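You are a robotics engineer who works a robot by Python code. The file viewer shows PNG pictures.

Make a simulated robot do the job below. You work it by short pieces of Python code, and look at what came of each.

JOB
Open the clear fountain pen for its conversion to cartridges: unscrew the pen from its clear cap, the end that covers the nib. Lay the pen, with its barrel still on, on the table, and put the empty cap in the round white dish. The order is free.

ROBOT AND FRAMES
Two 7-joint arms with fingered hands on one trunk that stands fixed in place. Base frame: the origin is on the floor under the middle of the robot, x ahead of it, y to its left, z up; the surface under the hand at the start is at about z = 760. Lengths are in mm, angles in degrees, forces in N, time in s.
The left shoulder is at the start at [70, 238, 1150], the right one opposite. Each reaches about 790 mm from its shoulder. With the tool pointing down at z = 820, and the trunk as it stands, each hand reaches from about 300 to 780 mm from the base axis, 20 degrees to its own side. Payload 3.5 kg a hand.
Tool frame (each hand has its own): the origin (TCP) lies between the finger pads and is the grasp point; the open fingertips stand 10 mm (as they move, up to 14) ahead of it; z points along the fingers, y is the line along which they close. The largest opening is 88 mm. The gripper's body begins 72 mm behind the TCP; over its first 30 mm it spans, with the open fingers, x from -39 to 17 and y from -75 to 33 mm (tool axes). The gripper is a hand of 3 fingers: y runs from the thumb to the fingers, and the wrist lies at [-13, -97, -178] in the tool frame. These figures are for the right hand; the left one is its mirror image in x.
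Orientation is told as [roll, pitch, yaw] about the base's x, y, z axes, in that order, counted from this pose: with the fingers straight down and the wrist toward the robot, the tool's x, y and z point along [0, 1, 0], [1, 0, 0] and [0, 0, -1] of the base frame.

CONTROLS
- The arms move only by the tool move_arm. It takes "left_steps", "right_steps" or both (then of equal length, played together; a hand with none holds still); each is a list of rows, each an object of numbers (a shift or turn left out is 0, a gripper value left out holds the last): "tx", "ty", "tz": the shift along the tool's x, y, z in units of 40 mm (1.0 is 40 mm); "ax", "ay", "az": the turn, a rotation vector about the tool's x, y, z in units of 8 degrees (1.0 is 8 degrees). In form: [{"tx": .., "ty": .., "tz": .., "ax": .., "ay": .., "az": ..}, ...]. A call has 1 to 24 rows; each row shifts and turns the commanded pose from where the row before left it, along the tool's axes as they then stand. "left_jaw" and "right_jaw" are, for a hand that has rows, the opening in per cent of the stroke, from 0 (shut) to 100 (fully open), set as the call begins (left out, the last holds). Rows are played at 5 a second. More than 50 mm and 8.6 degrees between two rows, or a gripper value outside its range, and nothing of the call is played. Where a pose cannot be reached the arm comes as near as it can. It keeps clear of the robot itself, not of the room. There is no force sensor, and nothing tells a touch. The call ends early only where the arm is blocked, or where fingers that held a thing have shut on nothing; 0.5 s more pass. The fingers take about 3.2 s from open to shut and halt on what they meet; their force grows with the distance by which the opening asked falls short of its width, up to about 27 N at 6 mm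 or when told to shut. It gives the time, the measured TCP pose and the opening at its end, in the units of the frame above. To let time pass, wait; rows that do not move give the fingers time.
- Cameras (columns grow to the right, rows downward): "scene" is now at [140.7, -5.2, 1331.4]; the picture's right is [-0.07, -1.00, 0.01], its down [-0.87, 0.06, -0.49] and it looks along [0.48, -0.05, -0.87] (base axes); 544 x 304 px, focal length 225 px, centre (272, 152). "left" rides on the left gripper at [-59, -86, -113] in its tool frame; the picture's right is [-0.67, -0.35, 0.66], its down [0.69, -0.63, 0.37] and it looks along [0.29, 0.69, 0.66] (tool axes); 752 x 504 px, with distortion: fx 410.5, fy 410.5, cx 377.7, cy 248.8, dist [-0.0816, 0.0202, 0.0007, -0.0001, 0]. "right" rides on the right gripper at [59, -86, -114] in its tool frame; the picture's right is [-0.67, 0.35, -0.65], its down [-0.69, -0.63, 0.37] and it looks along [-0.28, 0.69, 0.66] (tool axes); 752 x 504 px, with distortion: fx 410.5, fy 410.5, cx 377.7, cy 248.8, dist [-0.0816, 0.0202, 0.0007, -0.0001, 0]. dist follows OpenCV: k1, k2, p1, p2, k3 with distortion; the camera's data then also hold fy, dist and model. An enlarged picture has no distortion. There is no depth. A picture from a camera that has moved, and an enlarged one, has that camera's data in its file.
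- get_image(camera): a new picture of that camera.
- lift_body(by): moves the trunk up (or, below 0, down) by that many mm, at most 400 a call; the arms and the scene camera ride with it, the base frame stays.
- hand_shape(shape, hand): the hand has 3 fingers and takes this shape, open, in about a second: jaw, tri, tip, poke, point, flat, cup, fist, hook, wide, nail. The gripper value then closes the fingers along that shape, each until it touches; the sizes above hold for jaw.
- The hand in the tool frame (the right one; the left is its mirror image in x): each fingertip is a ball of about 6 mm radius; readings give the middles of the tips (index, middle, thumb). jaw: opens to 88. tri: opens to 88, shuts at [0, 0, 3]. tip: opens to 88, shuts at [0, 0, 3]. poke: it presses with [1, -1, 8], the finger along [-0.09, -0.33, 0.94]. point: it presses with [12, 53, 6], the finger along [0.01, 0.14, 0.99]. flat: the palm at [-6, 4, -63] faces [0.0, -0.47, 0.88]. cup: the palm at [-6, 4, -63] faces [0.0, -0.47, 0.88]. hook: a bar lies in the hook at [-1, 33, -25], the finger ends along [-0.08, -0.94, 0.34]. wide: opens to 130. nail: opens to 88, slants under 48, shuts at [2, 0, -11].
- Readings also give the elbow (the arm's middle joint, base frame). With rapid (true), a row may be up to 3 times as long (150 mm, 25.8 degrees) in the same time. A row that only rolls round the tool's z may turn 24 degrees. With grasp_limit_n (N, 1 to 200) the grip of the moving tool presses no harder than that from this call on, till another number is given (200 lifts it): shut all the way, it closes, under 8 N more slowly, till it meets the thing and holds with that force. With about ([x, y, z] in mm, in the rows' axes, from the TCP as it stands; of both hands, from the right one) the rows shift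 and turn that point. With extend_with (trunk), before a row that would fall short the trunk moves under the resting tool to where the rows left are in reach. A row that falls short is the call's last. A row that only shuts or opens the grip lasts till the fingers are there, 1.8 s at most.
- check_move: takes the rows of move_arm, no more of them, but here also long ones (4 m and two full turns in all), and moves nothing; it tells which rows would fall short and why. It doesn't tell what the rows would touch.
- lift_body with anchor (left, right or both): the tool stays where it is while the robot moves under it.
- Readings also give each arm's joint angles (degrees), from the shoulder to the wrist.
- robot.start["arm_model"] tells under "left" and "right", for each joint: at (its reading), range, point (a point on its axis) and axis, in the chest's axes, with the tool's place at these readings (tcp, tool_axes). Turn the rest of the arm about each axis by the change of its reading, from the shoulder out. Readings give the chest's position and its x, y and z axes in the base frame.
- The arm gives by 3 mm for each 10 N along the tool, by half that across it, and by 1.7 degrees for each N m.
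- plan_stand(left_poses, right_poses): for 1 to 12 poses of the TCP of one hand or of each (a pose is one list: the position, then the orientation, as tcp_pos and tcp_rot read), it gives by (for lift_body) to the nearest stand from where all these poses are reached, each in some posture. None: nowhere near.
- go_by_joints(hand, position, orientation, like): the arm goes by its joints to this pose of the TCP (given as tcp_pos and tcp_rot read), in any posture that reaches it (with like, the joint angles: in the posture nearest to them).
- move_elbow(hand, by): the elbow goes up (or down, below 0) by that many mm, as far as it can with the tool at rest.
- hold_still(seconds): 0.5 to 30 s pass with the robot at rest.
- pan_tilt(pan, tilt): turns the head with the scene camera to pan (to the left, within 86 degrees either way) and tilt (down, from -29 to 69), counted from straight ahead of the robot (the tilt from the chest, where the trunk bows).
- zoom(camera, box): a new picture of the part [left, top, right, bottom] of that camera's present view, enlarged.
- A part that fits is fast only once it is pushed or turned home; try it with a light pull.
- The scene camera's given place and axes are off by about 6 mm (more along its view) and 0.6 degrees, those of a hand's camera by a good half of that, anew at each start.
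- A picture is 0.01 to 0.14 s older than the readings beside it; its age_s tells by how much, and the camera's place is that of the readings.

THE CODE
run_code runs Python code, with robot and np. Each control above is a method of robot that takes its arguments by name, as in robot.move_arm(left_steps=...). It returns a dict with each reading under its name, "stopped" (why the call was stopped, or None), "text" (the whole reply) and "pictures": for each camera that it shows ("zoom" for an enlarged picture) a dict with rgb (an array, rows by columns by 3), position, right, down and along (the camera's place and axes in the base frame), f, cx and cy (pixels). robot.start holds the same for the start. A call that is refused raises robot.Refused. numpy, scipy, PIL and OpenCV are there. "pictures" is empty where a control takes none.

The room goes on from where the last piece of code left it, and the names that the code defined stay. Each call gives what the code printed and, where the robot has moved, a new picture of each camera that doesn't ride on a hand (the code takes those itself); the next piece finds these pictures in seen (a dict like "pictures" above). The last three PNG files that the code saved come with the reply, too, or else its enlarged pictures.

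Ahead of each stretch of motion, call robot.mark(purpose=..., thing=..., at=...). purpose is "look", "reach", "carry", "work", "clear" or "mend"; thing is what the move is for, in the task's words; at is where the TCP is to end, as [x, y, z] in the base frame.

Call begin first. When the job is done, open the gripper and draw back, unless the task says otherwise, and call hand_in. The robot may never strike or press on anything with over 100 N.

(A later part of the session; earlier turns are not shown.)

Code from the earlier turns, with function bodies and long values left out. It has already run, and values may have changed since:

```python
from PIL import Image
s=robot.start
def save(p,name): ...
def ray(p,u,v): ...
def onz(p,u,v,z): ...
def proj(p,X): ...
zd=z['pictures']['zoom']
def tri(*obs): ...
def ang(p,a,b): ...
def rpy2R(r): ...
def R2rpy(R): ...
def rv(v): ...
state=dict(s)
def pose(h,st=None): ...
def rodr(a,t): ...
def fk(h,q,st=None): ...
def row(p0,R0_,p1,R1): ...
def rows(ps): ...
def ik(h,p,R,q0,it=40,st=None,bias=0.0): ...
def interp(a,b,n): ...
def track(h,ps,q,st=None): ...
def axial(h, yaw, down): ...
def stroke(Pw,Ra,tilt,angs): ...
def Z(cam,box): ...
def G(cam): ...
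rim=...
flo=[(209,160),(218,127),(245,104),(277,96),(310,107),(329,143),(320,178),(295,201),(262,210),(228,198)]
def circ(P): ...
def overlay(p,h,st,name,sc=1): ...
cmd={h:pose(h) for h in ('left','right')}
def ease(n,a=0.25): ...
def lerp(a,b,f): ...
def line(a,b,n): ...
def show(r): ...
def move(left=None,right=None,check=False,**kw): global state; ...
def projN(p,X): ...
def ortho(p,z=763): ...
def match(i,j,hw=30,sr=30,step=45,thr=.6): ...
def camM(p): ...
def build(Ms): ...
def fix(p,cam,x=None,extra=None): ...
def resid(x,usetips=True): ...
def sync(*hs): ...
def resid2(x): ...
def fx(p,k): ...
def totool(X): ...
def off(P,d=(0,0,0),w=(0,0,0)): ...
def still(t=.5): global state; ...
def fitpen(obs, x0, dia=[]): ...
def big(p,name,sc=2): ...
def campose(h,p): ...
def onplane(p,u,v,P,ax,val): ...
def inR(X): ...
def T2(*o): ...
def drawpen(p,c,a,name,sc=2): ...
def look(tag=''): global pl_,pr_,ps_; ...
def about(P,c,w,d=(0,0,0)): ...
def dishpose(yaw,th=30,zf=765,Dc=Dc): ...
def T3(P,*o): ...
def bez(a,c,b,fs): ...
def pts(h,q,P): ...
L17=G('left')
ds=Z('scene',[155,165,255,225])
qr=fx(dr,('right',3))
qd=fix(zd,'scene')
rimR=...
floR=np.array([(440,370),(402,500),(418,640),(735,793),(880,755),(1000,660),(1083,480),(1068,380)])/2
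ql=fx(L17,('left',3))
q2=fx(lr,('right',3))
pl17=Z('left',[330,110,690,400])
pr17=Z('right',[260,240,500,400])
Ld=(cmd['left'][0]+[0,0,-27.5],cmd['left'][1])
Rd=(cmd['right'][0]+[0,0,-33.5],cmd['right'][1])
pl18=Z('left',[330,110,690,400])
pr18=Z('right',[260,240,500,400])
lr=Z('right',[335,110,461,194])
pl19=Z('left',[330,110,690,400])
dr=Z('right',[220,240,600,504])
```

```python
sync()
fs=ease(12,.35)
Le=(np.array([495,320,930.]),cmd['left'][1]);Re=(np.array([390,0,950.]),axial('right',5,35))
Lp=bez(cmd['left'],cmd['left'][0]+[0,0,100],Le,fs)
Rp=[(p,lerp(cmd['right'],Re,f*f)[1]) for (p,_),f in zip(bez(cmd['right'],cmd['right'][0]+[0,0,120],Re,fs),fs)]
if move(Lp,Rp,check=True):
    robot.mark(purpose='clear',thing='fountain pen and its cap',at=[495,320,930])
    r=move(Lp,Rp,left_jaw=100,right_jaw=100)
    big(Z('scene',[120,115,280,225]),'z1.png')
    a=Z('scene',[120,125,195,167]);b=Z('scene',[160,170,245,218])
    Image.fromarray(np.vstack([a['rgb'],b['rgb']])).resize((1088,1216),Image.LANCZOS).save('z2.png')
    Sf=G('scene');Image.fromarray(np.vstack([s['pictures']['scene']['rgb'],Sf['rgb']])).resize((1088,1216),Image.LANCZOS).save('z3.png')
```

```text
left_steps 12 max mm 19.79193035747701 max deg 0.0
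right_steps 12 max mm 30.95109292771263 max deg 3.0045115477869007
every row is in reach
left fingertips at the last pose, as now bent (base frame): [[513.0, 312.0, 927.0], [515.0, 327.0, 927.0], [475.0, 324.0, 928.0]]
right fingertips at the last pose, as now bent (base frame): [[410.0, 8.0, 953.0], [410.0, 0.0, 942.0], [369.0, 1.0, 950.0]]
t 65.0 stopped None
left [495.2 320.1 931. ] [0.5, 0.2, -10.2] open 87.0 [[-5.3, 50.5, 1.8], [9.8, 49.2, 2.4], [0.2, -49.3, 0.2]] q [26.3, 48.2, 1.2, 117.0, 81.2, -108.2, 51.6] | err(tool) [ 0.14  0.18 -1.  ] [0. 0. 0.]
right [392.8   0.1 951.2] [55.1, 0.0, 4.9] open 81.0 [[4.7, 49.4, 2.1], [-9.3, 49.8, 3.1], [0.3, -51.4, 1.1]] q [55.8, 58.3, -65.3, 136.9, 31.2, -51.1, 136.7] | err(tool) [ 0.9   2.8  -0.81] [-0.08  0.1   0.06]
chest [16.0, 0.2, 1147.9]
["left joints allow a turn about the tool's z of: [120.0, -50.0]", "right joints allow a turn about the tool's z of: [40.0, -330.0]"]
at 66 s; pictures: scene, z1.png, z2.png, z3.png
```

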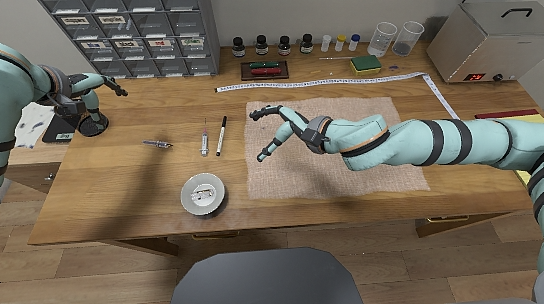

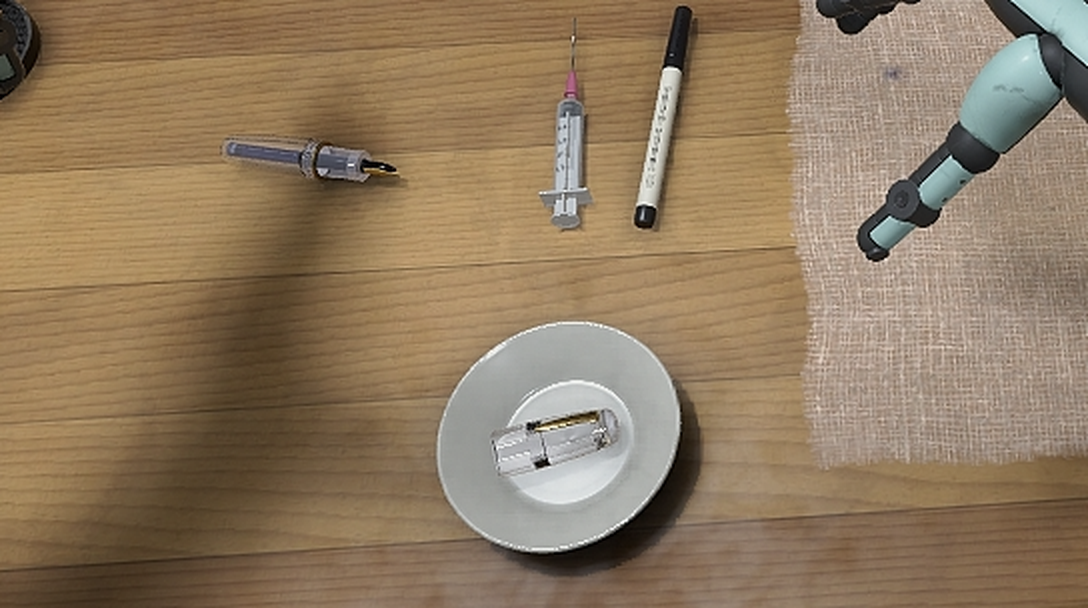

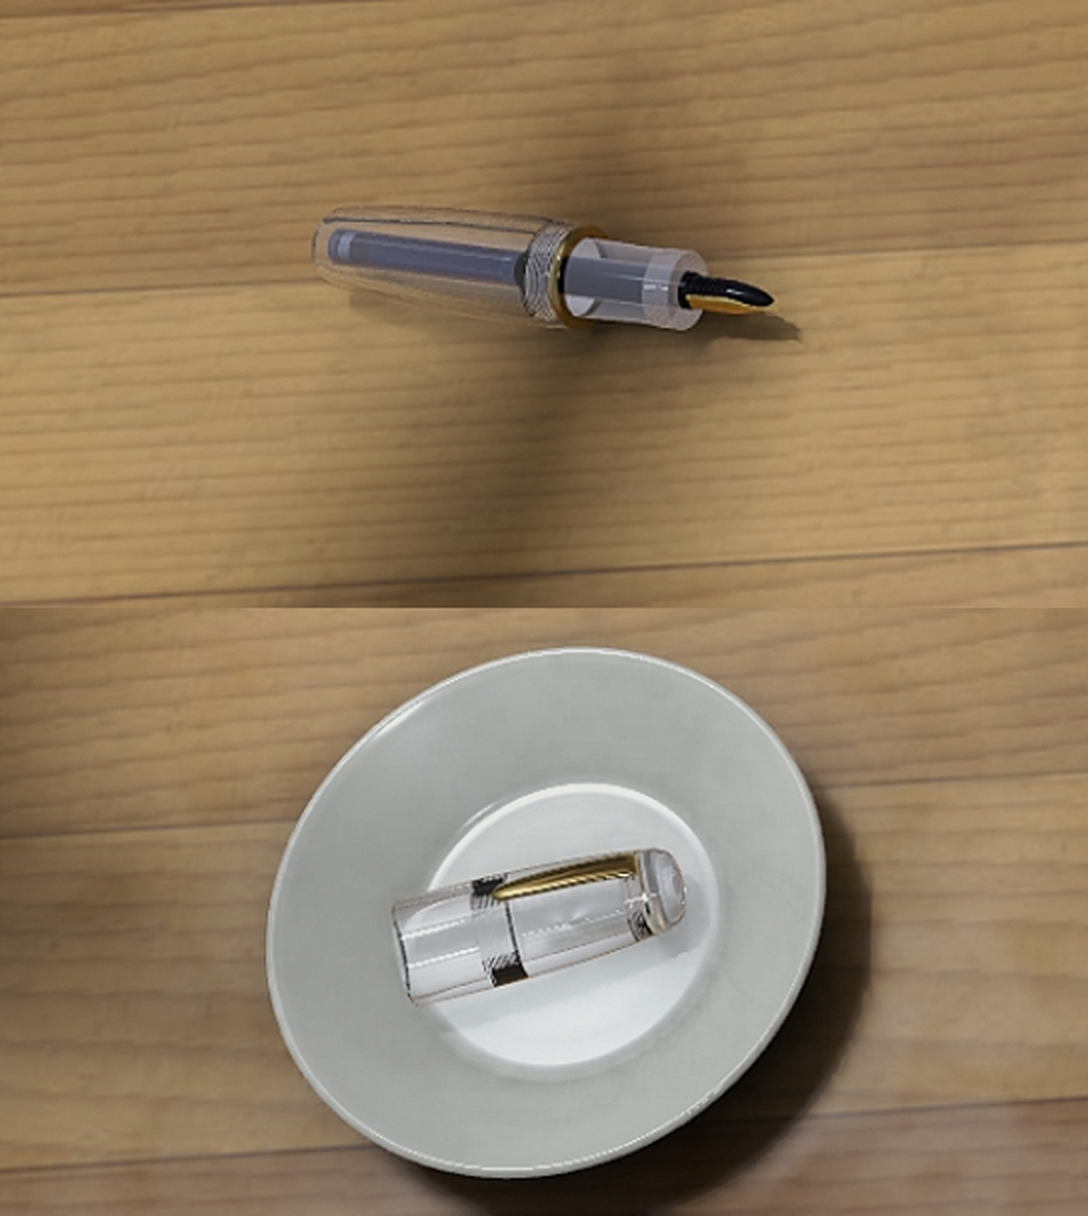

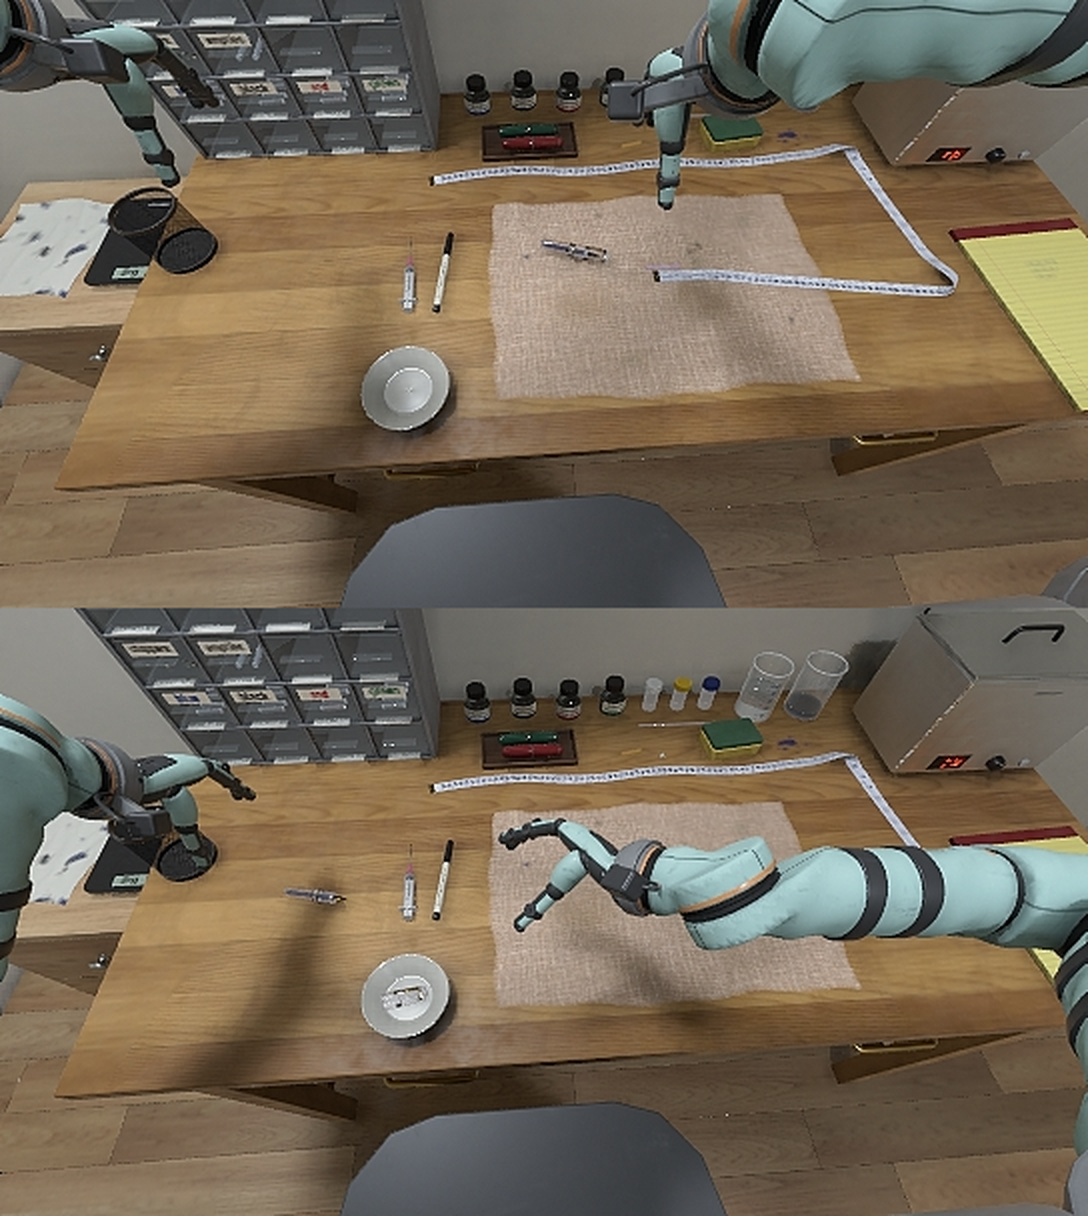

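Request:
hand_in()

```text
Handed in.
```

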